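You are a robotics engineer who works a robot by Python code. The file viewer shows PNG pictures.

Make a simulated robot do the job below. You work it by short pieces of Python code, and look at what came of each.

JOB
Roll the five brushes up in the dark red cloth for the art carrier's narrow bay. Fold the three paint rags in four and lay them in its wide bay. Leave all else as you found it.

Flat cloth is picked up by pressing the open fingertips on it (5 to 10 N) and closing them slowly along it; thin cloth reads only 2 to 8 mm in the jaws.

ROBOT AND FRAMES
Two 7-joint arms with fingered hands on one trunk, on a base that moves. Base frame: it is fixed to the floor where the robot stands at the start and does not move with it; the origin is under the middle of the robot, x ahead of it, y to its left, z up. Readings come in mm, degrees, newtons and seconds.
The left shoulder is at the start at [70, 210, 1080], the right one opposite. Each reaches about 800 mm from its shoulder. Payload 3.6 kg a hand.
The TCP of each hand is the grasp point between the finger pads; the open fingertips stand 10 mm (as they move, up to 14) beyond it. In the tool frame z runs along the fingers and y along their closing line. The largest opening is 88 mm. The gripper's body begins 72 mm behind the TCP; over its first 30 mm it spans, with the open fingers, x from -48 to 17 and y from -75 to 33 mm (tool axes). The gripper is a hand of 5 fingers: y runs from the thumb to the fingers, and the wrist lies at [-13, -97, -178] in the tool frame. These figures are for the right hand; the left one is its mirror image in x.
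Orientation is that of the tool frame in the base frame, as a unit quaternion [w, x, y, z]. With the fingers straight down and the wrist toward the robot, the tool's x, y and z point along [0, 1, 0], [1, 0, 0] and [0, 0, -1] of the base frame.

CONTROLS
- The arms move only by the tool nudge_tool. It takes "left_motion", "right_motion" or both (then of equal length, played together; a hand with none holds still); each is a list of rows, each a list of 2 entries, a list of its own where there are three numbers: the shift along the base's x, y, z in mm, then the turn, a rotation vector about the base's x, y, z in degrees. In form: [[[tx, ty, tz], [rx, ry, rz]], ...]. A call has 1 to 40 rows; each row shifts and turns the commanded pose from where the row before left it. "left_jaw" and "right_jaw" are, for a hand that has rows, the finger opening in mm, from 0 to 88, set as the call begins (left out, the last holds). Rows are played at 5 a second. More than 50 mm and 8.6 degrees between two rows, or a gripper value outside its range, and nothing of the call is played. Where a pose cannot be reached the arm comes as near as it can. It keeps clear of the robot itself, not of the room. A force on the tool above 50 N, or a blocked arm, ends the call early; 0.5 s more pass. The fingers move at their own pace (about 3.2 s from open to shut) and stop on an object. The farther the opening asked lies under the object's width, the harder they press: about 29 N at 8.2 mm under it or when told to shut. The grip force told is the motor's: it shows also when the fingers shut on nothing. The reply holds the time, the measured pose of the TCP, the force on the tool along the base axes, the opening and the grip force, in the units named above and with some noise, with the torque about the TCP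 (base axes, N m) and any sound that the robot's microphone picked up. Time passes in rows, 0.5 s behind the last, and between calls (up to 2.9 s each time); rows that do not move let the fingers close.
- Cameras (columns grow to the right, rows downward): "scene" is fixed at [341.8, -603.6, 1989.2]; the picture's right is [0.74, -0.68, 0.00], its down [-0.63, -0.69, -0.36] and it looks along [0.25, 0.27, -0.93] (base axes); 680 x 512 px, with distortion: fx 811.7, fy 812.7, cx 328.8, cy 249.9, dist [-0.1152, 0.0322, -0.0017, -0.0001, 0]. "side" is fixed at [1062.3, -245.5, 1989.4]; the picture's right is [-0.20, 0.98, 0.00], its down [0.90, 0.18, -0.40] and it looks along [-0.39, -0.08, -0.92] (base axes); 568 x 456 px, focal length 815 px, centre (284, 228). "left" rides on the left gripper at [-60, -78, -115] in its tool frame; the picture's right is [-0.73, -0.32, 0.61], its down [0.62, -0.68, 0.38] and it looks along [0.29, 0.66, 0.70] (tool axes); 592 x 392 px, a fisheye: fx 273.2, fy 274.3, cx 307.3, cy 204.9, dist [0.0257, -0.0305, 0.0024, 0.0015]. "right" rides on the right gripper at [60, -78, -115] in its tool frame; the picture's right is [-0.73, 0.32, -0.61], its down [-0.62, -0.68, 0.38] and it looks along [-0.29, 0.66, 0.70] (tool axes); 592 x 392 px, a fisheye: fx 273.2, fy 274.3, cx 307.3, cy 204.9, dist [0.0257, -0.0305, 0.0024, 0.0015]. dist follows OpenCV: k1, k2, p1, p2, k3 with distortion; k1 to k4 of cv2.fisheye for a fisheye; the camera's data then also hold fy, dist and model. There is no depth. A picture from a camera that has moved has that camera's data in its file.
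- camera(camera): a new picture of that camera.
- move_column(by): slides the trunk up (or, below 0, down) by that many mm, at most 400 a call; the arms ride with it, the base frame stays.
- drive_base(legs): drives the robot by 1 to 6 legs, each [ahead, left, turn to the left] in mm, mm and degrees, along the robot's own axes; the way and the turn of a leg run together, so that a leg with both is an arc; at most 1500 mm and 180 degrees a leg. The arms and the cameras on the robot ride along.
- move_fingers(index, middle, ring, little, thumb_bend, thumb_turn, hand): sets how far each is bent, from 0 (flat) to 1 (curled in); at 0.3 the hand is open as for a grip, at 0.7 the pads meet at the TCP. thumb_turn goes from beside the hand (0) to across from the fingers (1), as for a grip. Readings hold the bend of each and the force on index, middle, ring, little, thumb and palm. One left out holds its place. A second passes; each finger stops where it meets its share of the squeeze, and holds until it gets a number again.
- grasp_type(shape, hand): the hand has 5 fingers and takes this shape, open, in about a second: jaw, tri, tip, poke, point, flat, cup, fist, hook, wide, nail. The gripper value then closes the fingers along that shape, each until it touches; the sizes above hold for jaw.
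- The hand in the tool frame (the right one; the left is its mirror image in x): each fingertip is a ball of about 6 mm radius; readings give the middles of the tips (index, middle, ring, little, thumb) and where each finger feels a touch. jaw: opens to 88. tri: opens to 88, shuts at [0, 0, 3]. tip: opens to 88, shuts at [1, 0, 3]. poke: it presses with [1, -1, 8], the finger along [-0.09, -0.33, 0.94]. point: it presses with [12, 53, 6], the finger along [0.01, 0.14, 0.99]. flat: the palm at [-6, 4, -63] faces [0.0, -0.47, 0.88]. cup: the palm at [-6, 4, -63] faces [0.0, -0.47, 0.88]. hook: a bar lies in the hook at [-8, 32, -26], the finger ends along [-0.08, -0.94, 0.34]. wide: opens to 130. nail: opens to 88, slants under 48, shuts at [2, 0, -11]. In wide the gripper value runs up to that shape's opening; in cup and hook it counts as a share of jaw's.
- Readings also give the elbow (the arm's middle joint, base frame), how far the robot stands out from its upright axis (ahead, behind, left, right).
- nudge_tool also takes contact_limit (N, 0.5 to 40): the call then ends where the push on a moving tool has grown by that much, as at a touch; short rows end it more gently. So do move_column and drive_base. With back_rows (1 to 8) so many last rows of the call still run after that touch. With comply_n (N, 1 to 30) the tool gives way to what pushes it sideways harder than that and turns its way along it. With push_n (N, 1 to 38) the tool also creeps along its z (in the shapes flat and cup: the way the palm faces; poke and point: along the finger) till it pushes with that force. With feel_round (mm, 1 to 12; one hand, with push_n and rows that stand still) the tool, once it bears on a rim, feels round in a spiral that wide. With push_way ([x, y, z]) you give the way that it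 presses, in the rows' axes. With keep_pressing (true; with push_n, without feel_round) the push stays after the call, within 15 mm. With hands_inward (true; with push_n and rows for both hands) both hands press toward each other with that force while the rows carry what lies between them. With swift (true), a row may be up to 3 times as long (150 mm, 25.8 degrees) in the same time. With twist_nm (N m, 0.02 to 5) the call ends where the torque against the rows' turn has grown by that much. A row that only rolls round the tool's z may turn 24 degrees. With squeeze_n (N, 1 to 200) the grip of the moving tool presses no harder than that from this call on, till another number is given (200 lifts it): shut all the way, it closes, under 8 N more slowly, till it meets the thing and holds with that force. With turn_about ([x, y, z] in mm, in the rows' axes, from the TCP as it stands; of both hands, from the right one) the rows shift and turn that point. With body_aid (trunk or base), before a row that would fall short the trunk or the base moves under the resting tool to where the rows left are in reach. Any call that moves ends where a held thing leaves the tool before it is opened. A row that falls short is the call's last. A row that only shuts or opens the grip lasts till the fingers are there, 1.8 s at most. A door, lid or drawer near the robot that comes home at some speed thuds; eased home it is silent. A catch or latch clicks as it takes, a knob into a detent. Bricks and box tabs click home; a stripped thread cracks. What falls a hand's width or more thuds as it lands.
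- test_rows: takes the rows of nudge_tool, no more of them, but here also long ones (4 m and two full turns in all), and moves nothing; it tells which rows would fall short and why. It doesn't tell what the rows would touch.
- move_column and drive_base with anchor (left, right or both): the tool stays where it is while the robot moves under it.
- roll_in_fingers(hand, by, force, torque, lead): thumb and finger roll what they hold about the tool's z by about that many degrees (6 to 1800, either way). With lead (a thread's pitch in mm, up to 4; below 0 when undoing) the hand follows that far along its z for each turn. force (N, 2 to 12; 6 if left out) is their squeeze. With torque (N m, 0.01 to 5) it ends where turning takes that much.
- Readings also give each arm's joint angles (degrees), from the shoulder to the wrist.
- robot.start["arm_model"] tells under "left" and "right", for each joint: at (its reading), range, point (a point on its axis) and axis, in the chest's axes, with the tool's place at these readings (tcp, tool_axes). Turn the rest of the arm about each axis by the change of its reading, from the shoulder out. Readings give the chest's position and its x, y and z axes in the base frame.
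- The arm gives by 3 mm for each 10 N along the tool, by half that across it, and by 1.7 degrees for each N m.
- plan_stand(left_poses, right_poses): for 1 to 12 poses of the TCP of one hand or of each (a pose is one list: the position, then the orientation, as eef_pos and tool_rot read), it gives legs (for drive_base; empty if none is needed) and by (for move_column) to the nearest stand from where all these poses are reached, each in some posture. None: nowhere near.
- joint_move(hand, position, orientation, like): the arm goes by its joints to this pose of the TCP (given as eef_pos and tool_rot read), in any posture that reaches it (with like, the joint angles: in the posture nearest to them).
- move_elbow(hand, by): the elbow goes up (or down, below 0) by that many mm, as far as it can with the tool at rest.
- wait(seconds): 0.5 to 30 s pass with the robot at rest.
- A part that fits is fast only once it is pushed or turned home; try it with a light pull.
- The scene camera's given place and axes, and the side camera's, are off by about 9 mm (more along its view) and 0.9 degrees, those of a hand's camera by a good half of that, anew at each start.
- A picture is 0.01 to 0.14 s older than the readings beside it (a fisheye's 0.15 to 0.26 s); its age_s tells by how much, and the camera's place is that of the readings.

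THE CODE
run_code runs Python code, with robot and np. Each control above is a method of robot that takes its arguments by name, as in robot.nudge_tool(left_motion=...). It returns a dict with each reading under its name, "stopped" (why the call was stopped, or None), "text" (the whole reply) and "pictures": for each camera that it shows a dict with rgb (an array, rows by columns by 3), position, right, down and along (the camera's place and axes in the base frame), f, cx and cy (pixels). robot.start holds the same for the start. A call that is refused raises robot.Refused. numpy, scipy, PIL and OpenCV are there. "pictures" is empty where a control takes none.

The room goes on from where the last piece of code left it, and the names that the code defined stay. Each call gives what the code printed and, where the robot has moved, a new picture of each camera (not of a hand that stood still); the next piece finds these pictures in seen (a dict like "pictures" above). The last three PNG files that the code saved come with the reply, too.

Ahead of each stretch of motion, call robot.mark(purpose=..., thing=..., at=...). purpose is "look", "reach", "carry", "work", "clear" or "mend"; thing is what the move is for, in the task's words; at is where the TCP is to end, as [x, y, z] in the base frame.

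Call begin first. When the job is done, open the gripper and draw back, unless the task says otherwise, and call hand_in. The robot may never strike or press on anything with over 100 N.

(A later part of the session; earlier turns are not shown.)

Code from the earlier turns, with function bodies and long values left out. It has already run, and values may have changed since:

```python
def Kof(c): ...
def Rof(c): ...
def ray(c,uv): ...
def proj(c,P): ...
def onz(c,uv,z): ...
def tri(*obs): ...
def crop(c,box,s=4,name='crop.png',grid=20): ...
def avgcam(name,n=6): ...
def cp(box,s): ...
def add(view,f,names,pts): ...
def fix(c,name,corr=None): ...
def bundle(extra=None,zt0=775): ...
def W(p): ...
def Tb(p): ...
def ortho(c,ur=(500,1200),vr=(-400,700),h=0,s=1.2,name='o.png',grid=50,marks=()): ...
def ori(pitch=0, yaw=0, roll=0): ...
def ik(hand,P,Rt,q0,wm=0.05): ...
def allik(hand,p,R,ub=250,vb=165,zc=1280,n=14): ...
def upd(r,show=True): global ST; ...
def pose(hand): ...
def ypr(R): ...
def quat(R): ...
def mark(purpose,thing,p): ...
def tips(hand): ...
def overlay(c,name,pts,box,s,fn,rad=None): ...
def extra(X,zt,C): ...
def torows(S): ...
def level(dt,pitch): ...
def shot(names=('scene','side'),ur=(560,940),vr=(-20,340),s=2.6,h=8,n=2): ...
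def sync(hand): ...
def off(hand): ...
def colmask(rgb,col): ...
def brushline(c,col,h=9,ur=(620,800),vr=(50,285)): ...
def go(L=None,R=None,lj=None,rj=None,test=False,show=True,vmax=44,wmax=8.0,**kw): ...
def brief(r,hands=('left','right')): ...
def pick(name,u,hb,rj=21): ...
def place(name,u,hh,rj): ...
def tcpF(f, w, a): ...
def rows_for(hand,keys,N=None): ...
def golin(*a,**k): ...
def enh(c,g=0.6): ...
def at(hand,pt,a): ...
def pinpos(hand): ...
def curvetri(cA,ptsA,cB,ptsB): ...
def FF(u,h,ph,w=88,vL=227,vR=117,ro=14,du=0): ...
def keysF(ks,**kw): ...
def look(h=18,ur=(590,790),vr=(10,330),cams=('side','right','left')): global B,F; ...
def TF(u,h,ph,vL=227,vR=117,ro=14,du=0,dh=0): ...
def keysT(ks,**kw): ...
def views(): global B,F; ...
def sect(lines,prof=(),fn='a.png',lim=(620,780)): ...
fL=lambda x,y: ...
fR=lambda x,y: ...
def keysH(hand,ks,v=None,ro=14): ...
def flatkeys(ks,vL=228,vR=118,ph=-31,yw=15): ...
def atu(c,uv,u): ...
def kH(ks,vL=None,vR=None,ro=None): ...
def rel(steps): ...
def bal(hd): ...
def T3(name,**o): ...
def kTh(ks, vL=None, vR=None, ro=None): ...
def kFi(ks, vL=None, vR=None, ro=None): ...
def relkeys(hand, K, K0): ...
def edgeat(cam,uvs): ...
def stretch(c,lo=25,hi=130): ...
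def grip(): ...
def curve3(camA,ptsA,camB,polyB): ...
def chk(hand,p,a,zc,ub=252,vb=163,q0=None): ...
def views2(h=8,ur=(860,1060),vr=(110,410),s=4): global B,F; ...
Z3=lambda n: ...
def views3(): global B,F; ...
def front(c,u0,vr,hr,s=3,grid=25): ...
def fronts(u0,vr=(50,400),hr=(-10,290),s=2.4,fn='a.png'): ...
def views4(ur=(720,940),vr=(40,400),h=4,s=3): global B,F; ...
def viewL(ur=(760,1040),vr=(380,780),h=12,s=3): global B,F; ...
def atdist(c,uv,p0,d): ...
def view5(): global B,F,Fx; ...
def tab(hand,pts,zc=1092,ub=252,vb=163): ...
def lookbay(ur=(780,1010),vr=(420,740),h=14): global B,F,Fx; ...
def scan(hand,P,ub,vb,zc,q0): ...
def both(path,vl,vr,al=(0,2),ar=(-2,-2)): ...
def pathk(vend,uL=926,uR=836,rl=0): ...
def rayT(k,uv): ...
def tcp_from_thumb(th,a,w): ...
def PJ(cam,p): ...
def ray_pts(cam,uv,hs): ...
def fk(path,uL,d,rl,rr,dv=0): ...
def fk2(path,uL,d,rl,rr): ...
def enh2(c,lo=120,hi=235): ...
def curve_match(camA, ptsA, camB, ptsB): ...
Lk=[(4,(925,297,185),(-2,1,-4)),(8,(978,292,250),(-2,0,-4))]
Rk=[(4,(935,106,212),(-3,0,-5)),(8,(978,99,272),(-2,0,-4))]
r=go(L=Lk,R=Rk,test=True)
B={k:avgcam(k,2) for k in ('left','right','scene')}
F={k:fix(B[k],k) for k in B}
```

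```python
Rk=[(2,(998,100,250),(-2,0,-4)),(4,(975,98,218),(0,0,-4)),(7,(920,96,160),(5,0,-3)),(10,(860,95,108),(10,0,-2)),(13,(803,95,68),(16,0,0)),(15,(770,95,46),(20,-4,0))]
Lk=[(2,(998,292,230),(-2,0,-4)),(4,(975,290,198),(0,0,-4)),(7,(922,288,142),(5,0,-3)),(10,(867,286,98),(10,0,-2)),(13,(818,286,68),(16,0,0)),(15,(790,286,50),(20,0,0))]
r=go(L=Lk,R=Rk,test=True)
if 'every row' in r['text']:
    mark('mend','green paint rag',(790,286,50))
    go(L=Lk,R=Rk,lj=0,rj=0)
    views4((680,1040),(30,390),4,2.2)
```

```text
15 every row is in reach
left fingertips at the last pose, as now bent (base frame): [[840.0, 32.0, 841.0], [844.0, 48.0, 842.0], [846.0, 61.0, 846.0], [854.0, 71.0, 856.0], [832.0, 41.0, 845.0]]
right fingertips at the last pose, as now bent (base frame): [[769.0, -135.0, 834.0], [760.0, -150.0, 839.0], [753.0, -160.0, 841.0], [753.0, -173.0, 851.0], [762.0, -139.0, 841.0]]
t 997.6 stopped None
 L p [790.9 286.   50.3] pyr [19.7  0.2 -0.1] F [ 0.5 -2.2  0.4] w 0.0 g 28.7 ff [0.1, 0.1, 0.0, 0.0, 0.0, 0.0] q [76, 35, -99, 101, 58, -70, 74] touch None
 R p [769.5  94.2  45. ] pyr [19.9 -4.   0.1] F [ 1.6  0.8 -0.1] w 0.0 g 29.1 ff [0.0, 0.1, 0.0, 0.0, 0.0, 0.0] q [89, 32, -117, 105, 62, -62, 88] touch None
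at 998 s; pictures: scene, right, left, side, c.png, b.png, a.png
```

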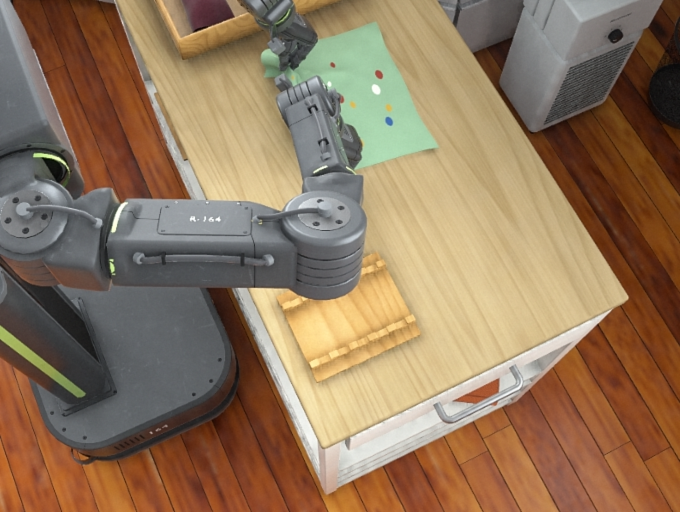

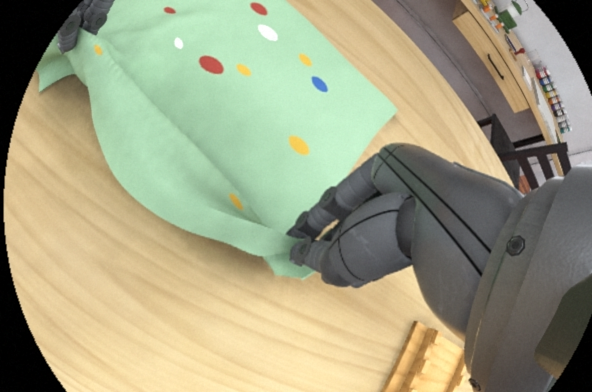

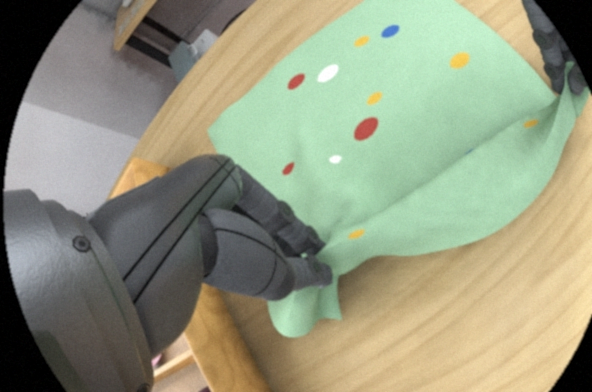

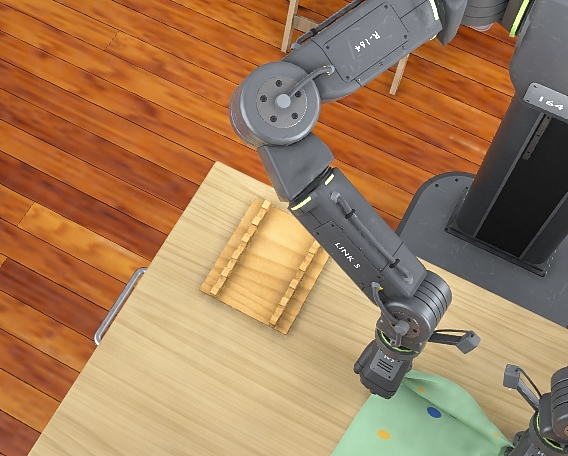

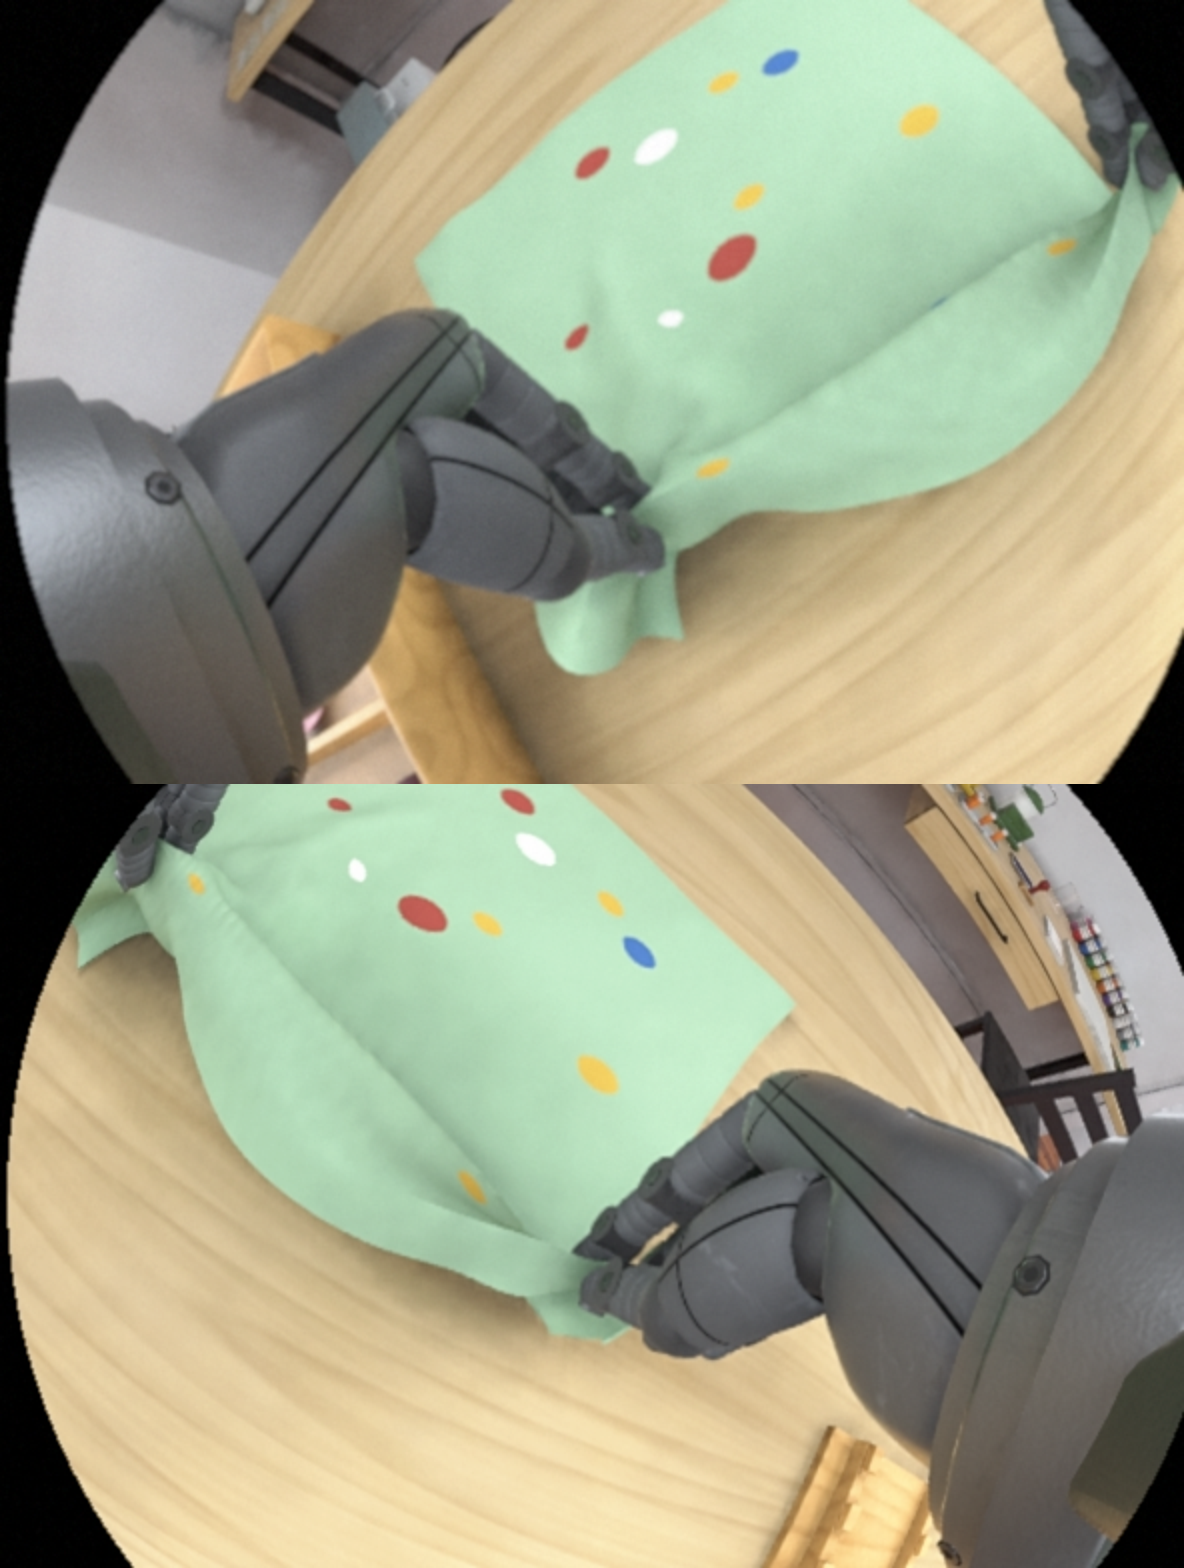

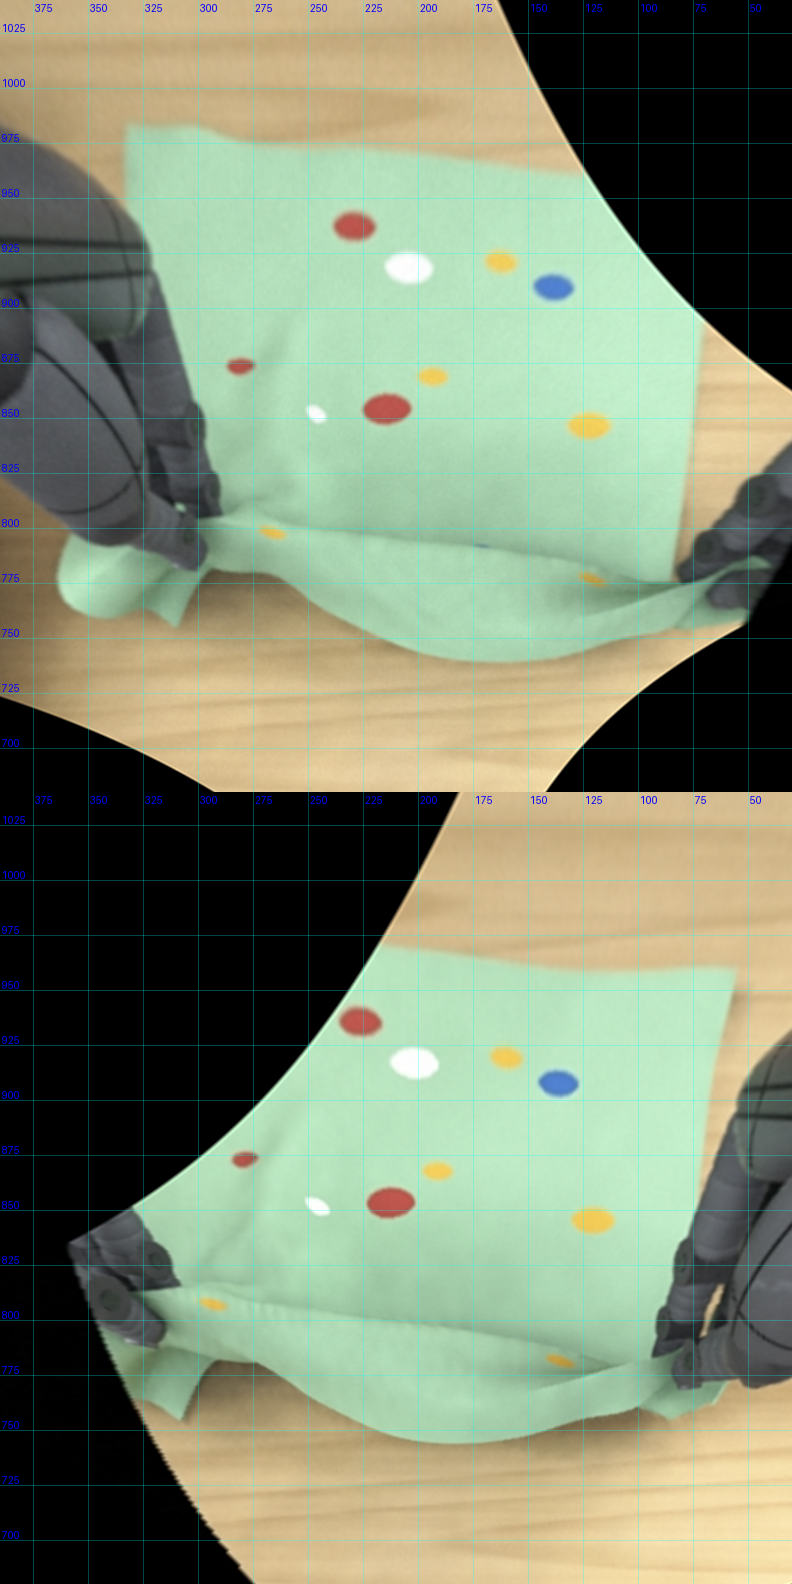

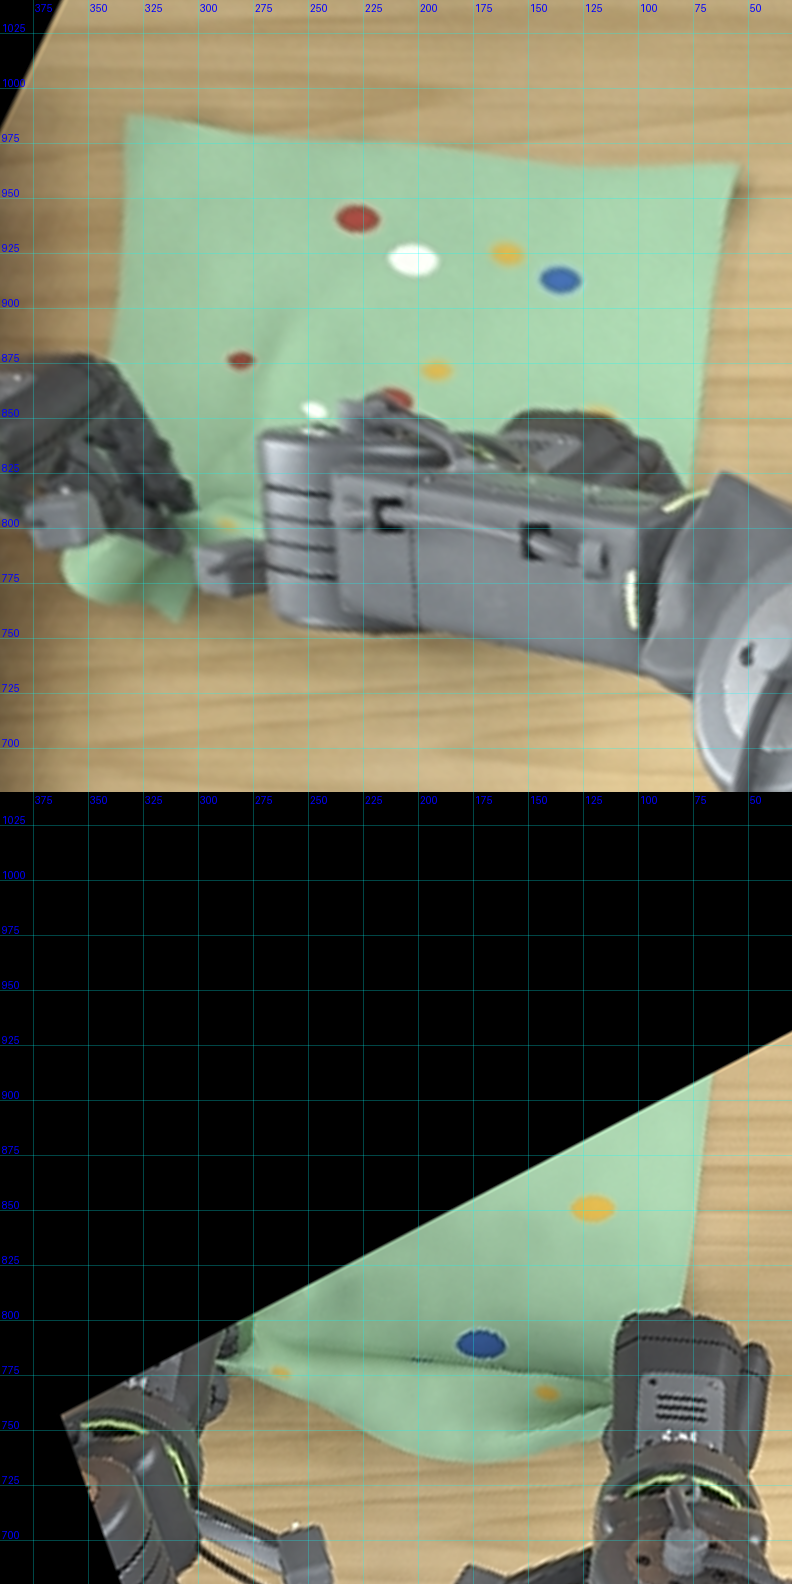

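```python
Rk=[(2,(750,96,34),(14,-4,0)),(5,(738,97,20),(-5,-4,0))]
Lk=[(2,(782,286,37),(14,-2,0)),(5,(777,286,21),(-5,-4,0))]
r=go(L=Lk,R=Rk,test=True)
if 'every row' in r['text']:
    go(L=Lk,R=Rk,lj=0,rj=0)
    st=[(-1.2,0,0)]*10
    mark('clear','green paint rag',(765,288,18))
    r=robot.nudge_tool(left_motion=rel([(-1.6,0.4,0)]*10)+Z3(1),right_motion=rel(st)+Z3(1),left_jaw=54,right_jaw=54,push_n=4,push_way=[0,0,-1]); upd(r); sync('left'); sync('right')
    print(tips('left').round(0),tips('right').round(0))
    views4((660,1020),(30,390),4,2.2)
```

```text
6 every row is in reach
left fingertips at the last pose, as now bent (base frame): [[829.0, 35.0, 813.0], [834.0, 51.0, 813.0], [835.0, 64.0, 816.0], [839.0, 75.0, 827.0], [819.0, 44.0, 812.0]]
right fingertips at the last pose, as now bent (base frame): [[742.0, -125.0, 811.0], [731.0, -139.0, 813.0], [723.0, -149.0, 815.0], [719.0, -160.0, 825.0], [732.0, -127.0, 814.0]]
t 999.4 stopped None
 L p [777.7 286.2  21.3] pyr [-5.1 -3.9 -0.1] F [ 0.4 -0.4  0.9] w 0.0 g 29.8 ff [0.1, 0.0, 0.0, 0.0, 0.1, 0.0] q [69, 40, -106, 115, 17, -69, 94] touch None
 R p [737.6  95.9  19.7] pyr [-4.8 -4.  -0.1] F [1.7 0.3 0.5] w 0.0 g 29.4 ff [0.1, 0.1, 0.0, 0.0, 0.0, 0.0] q [81, 31, -124, 121, 20, -78, 118] touch None
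t 1002.3 stopped None
 L p [761.8 291.   18.1] pyr [-4.9 -3.9 -0.2] F [ 2.9 -0.8  5.3] w 53.3 g 0.0 ff [0.0, 0.1, 0.0, 0.0, 0.1, 0.1] q [67, 41, -106, 117, 15, -70, 95] touch None
 R p [726.   97.1  17. ] pyr [-4.5 -4.  -0.1] F [ 2.9 -0.6  5.8] w 57.1 g 0.1 ff [0.0, 0.1, 0.1, 0.1, 6.0, 0.0] q [80, 31, -124, 122, 19, -79, 119] touch [None, None, None, None, [2.7, -36.0, 9.7]]
[[794. 284.  18.]
 [795. 298.  17.]
 [797. 312.  22.]
 [798. 325.  32.]
 [730. 294.  12.]] [[759. 100.  16.]
 [758.  86.  16.]
 [757.  72.  20.]
 [758.  59.  29.]
 [695.  99.  12.]]
at 1002 s; pictures: scene, right, left, side, c.png, b.png, a.png
```

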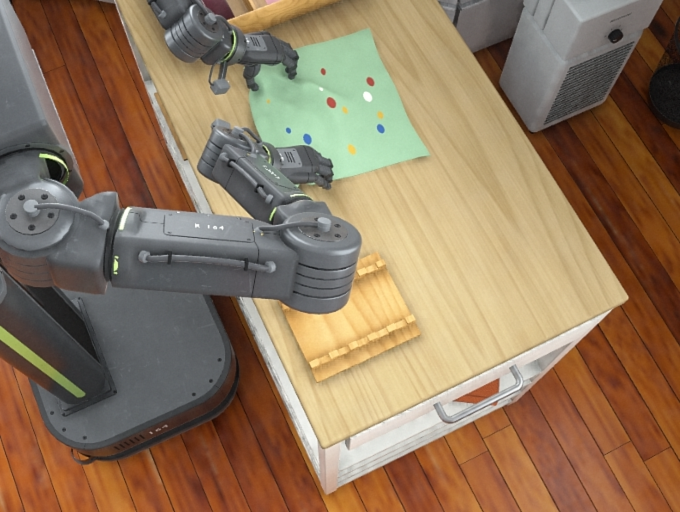

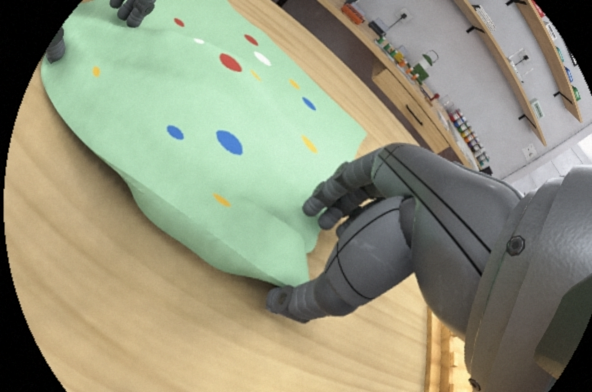

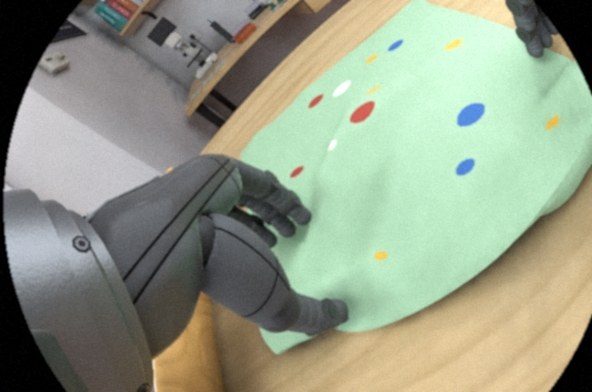

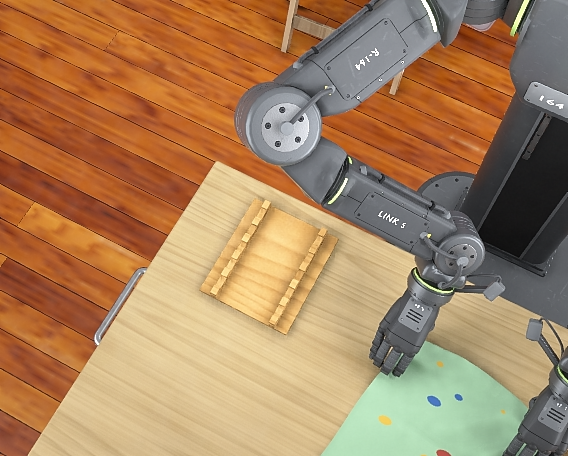

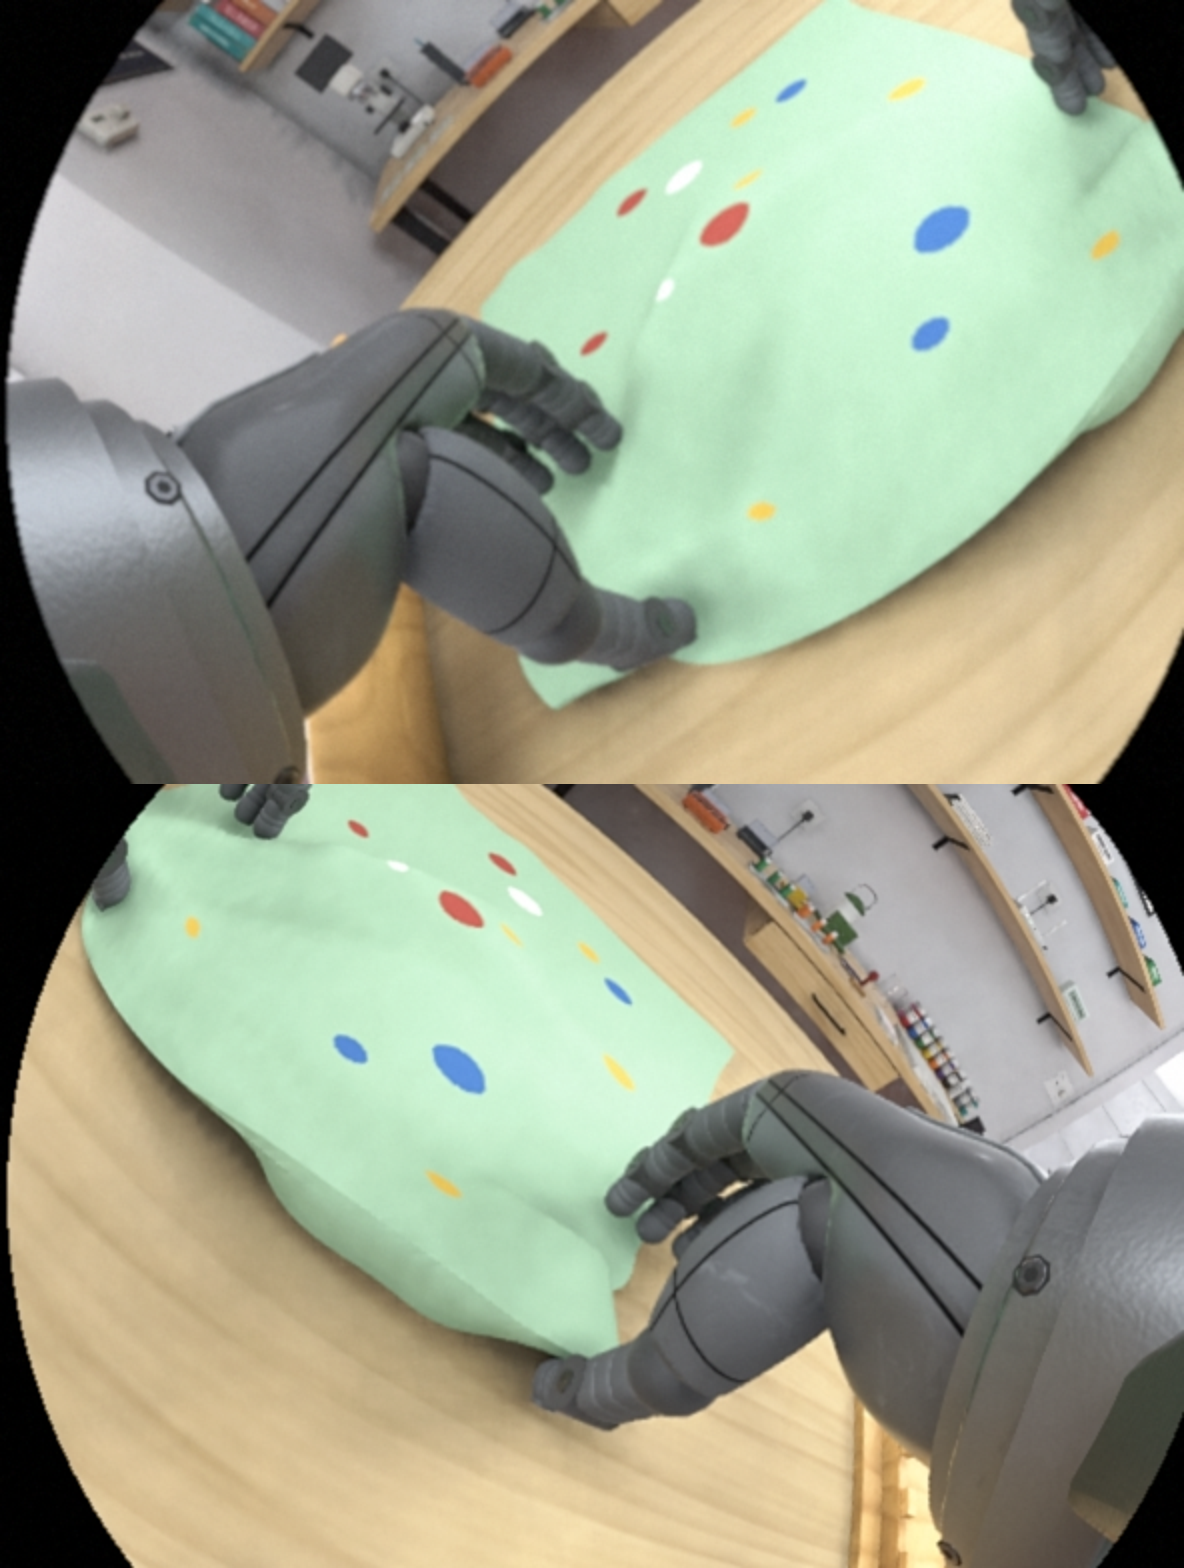

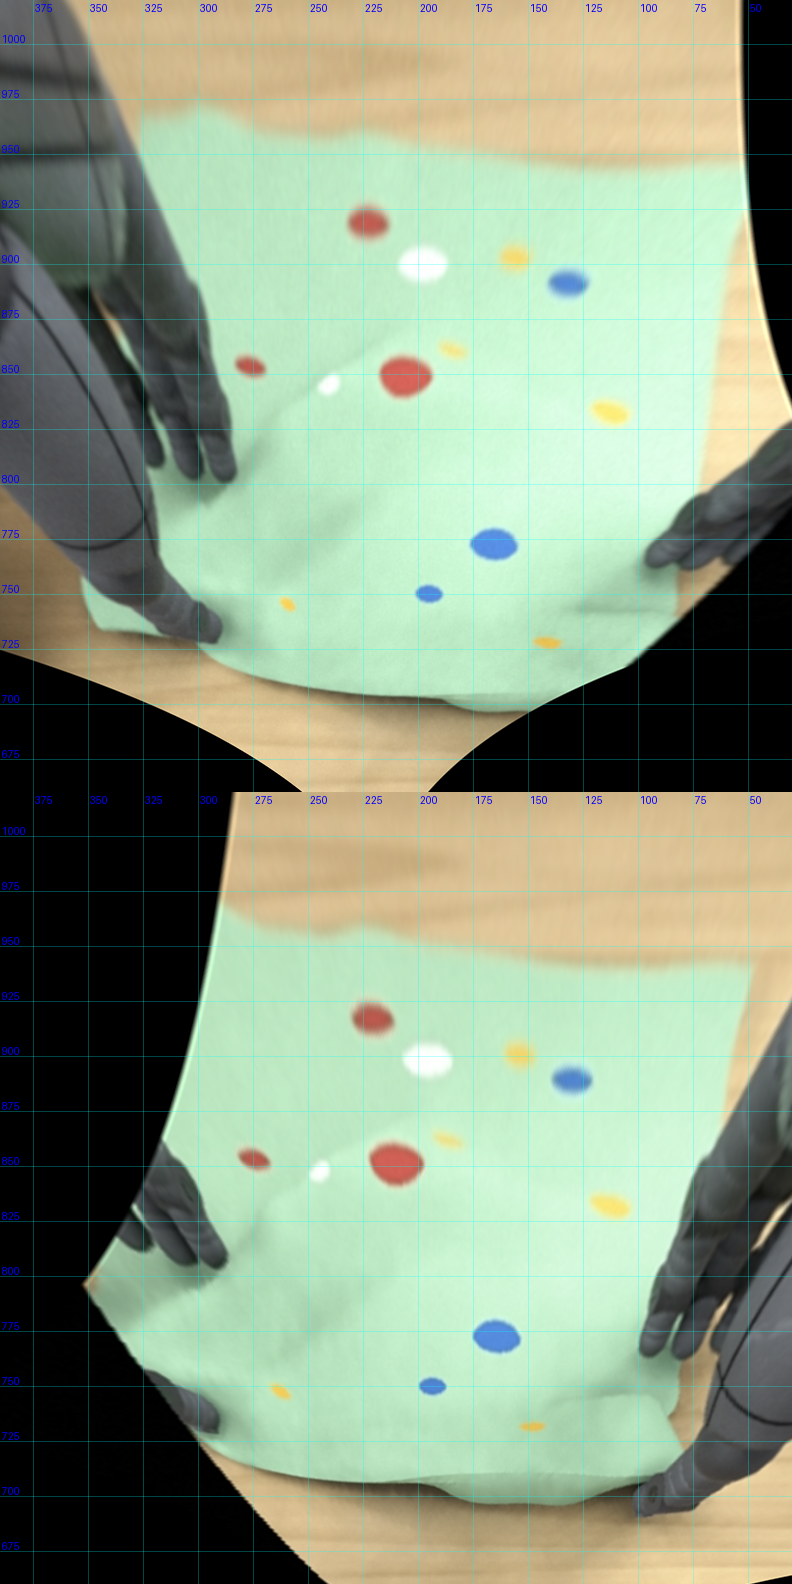

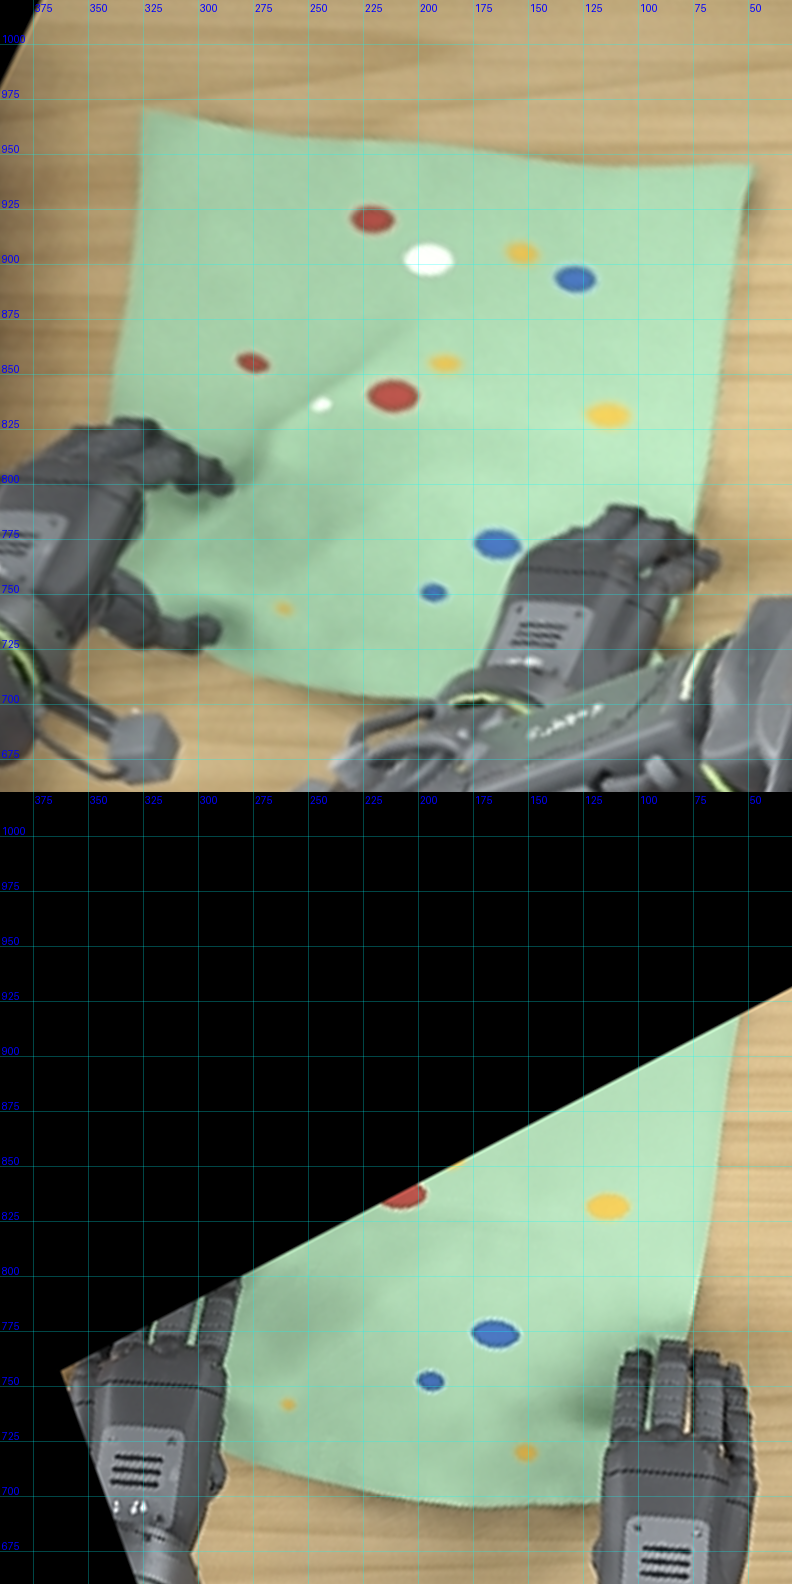

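```python
views4((660,1020),(0,400),4,2.6)
print(tips('left').round(0)); print(tips('right').round(0))
```

```text
[[794. 284.  18.]
 [795. 298.  17.]
 [797. 312.  22.]
 [798. 325.  32.]
 [730. 294.  12.]]
[[759. 100.  16.]
 [758.  86.  16.]
 [757.  72.  20.]
 [758.  59.  29.]
 [695.  99.  12.]]
at 1002 s; pictures: c.png, b.png, a.png
```

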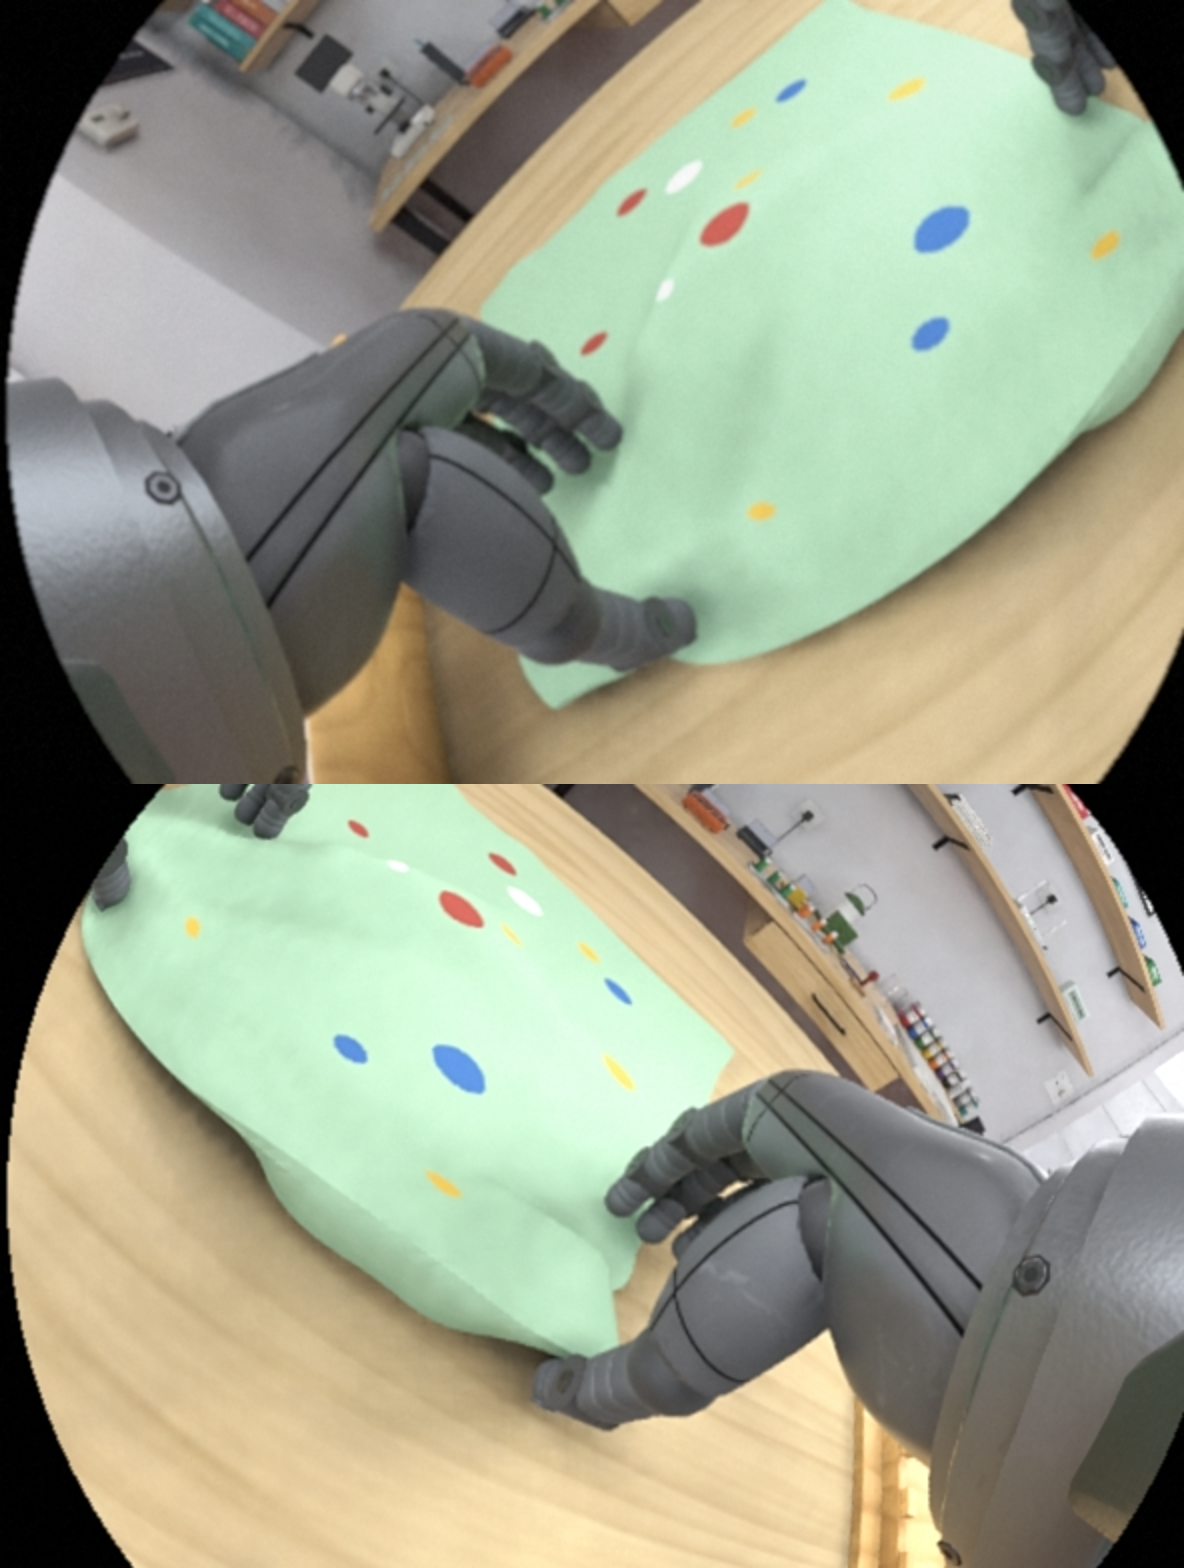

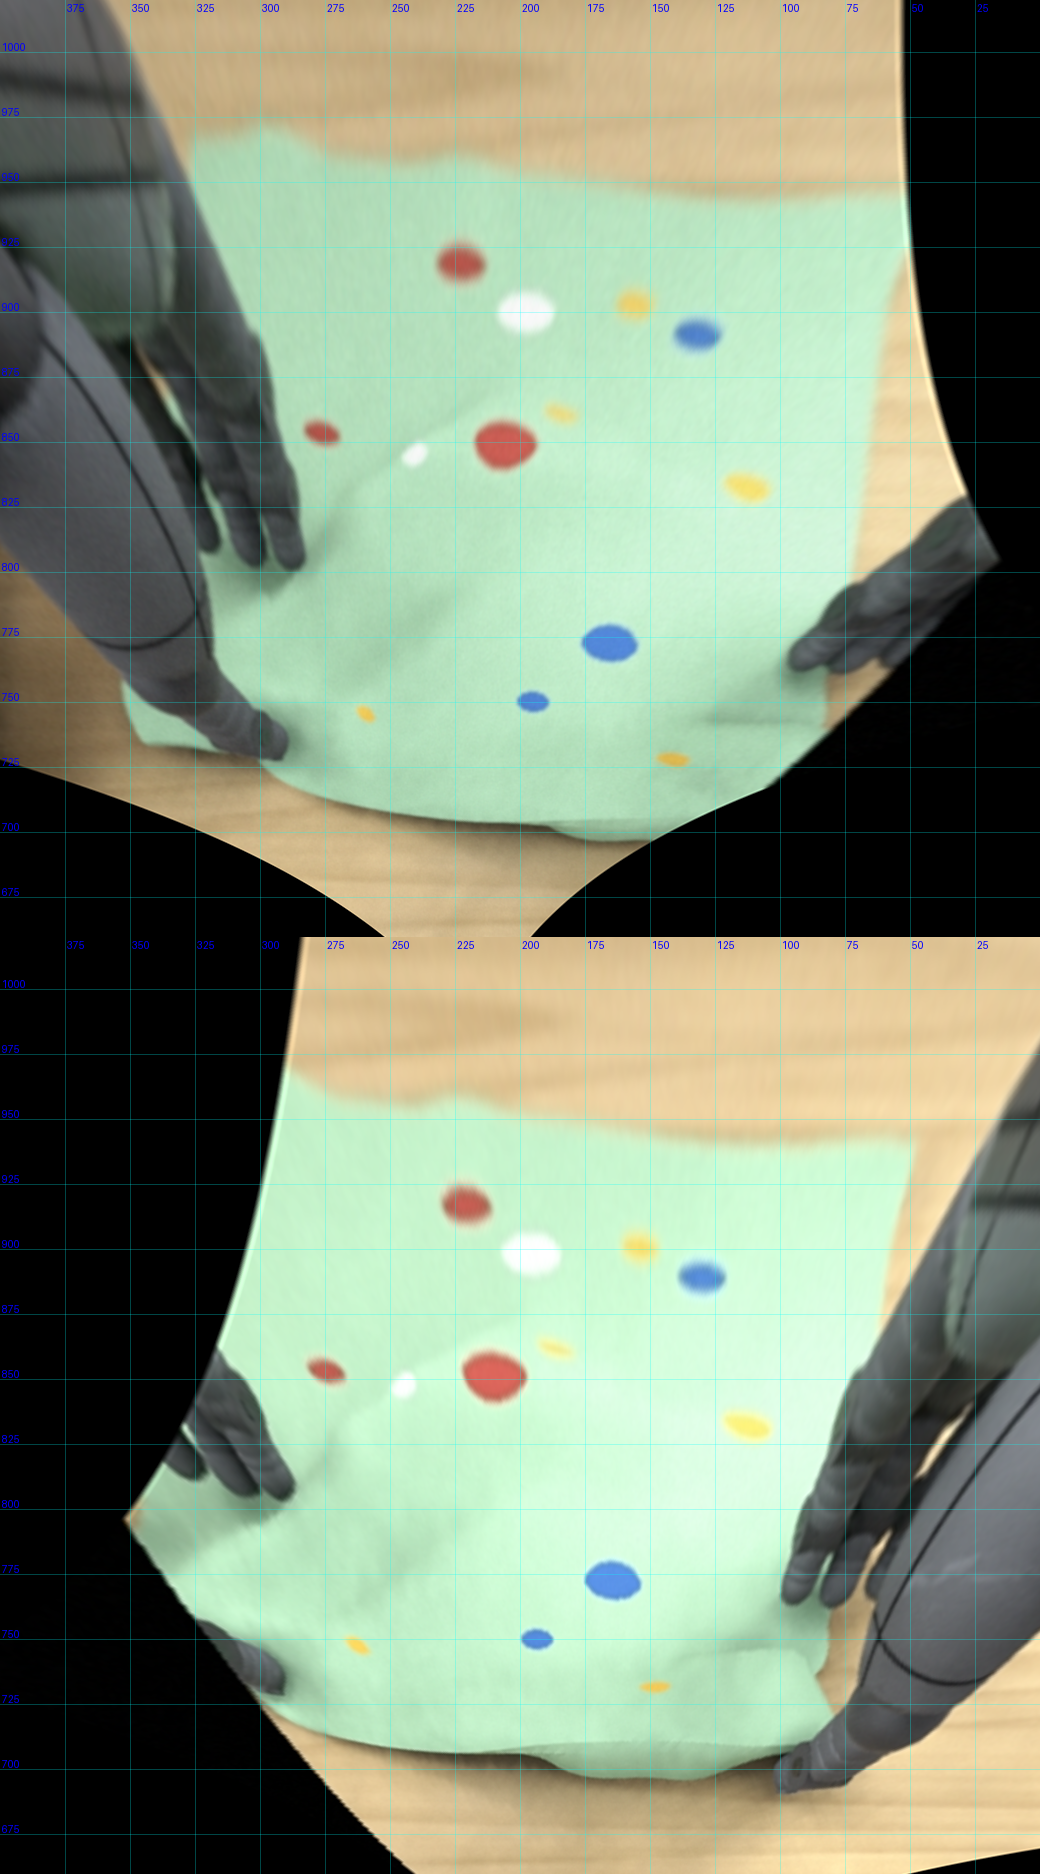

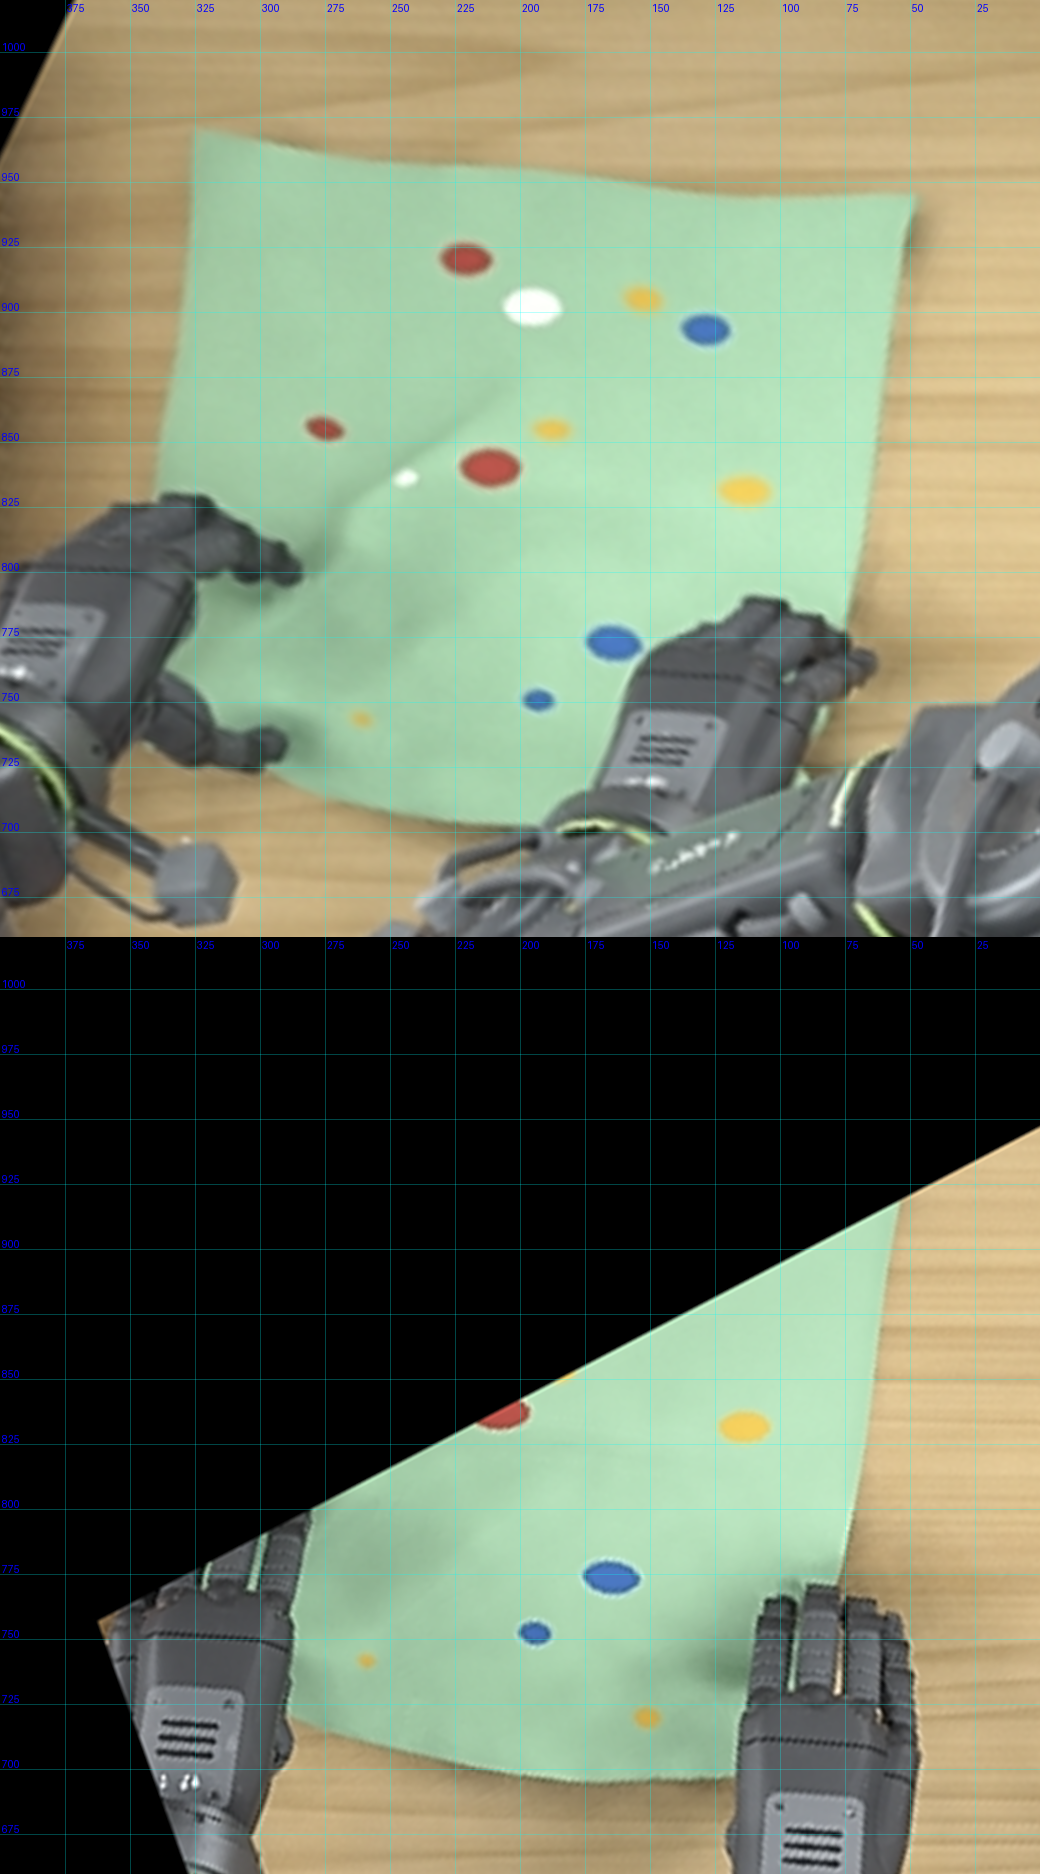

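```python
mark('reach','green paint rag',(826,316,16))
Lk=[(1.3,(762,291,30),(-4.5,-4,0)),(2.5,(772,295,46),(-3.5,-4.5,0)),(4.3,(812,311,50),(-2,-5.5,0)),(5.6,(825,316,38),(-1.2,-6,0)),(7,(826,316,22),(-1.2,-6,0))]
Rk=[(1.3,(726,97,30),(-4.2,-4,0)),(2.5,(738,97,48),(-3.5,-4.5,0)),(4.3,(788,97,52),(-2,-5.5,0)),(5.6,(803,97,38),(-1.2,-6,0)),(7,(804,97,22),(-1.2,-6,0))]
r=go(L=Lk,R=Rk,test=True)
if 'every row' in r['text']:
    r=go(L=Lk,R=Rk,lj=52,rj=52)
    views4((660,1020),(0,400),4,2.6)
    print(tips('left').round(0)); print(tips('right').round(0))
```

```text
7 every row is in reach
left fingertips at the last pose, as now bent (base frame): [[911.0, 38.0, 817.0], [916.0, 51.0, 817.0], [923.0, 64.0, 820.0], [928.0, 75.0, 831.0], [853.0, 69.0, 815.0]]
right fingertips at the last pose, as now bent (base frame): [[828.0, -155.0, 816.0], [823.0, -168.0, 816.0], [817.0, -181.0, 819.0], [814.0, -194.0, 829.0], [768.0, -135.0, 815.0]]
t 1004.3 stopped None
 L p [825.7 316.   23.3] pyr [-1.5 -5.8 -0. ] F [ 1.2 -0.2  0.6] w 52.1 g 0.1 ff [0.1, 0.0, 0.1, 0.0, 0.0, 0.0] q [73, 41, -105, 105, 28, -57, 83] touch None
 R p [803.9  96.5  22.7] pyr [-1.4 -6.   0. ] F [ 0.3 -0.5  0. ] w 52.3 g 0.0 ff [0.0, 0.0, 0.0, 0.1, 0.0, 0.0] q [83, 30, -119, 107, 30, -67, 109] touch None
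[[856. 308.  22.]
 [859. 322.  21.]
 [860. 336.  23.]
 [863. 348.  34.]
 [793. 319.  20.]]
[[837.  97.  20.]
 [835.  85.  21.]
 [833.  71.  24.]
 [834.  58.  33.]
 [773. 100.  19.]]
at 1004 s; pictures: scene, right, left, side, c.png, b.png, a.png
```

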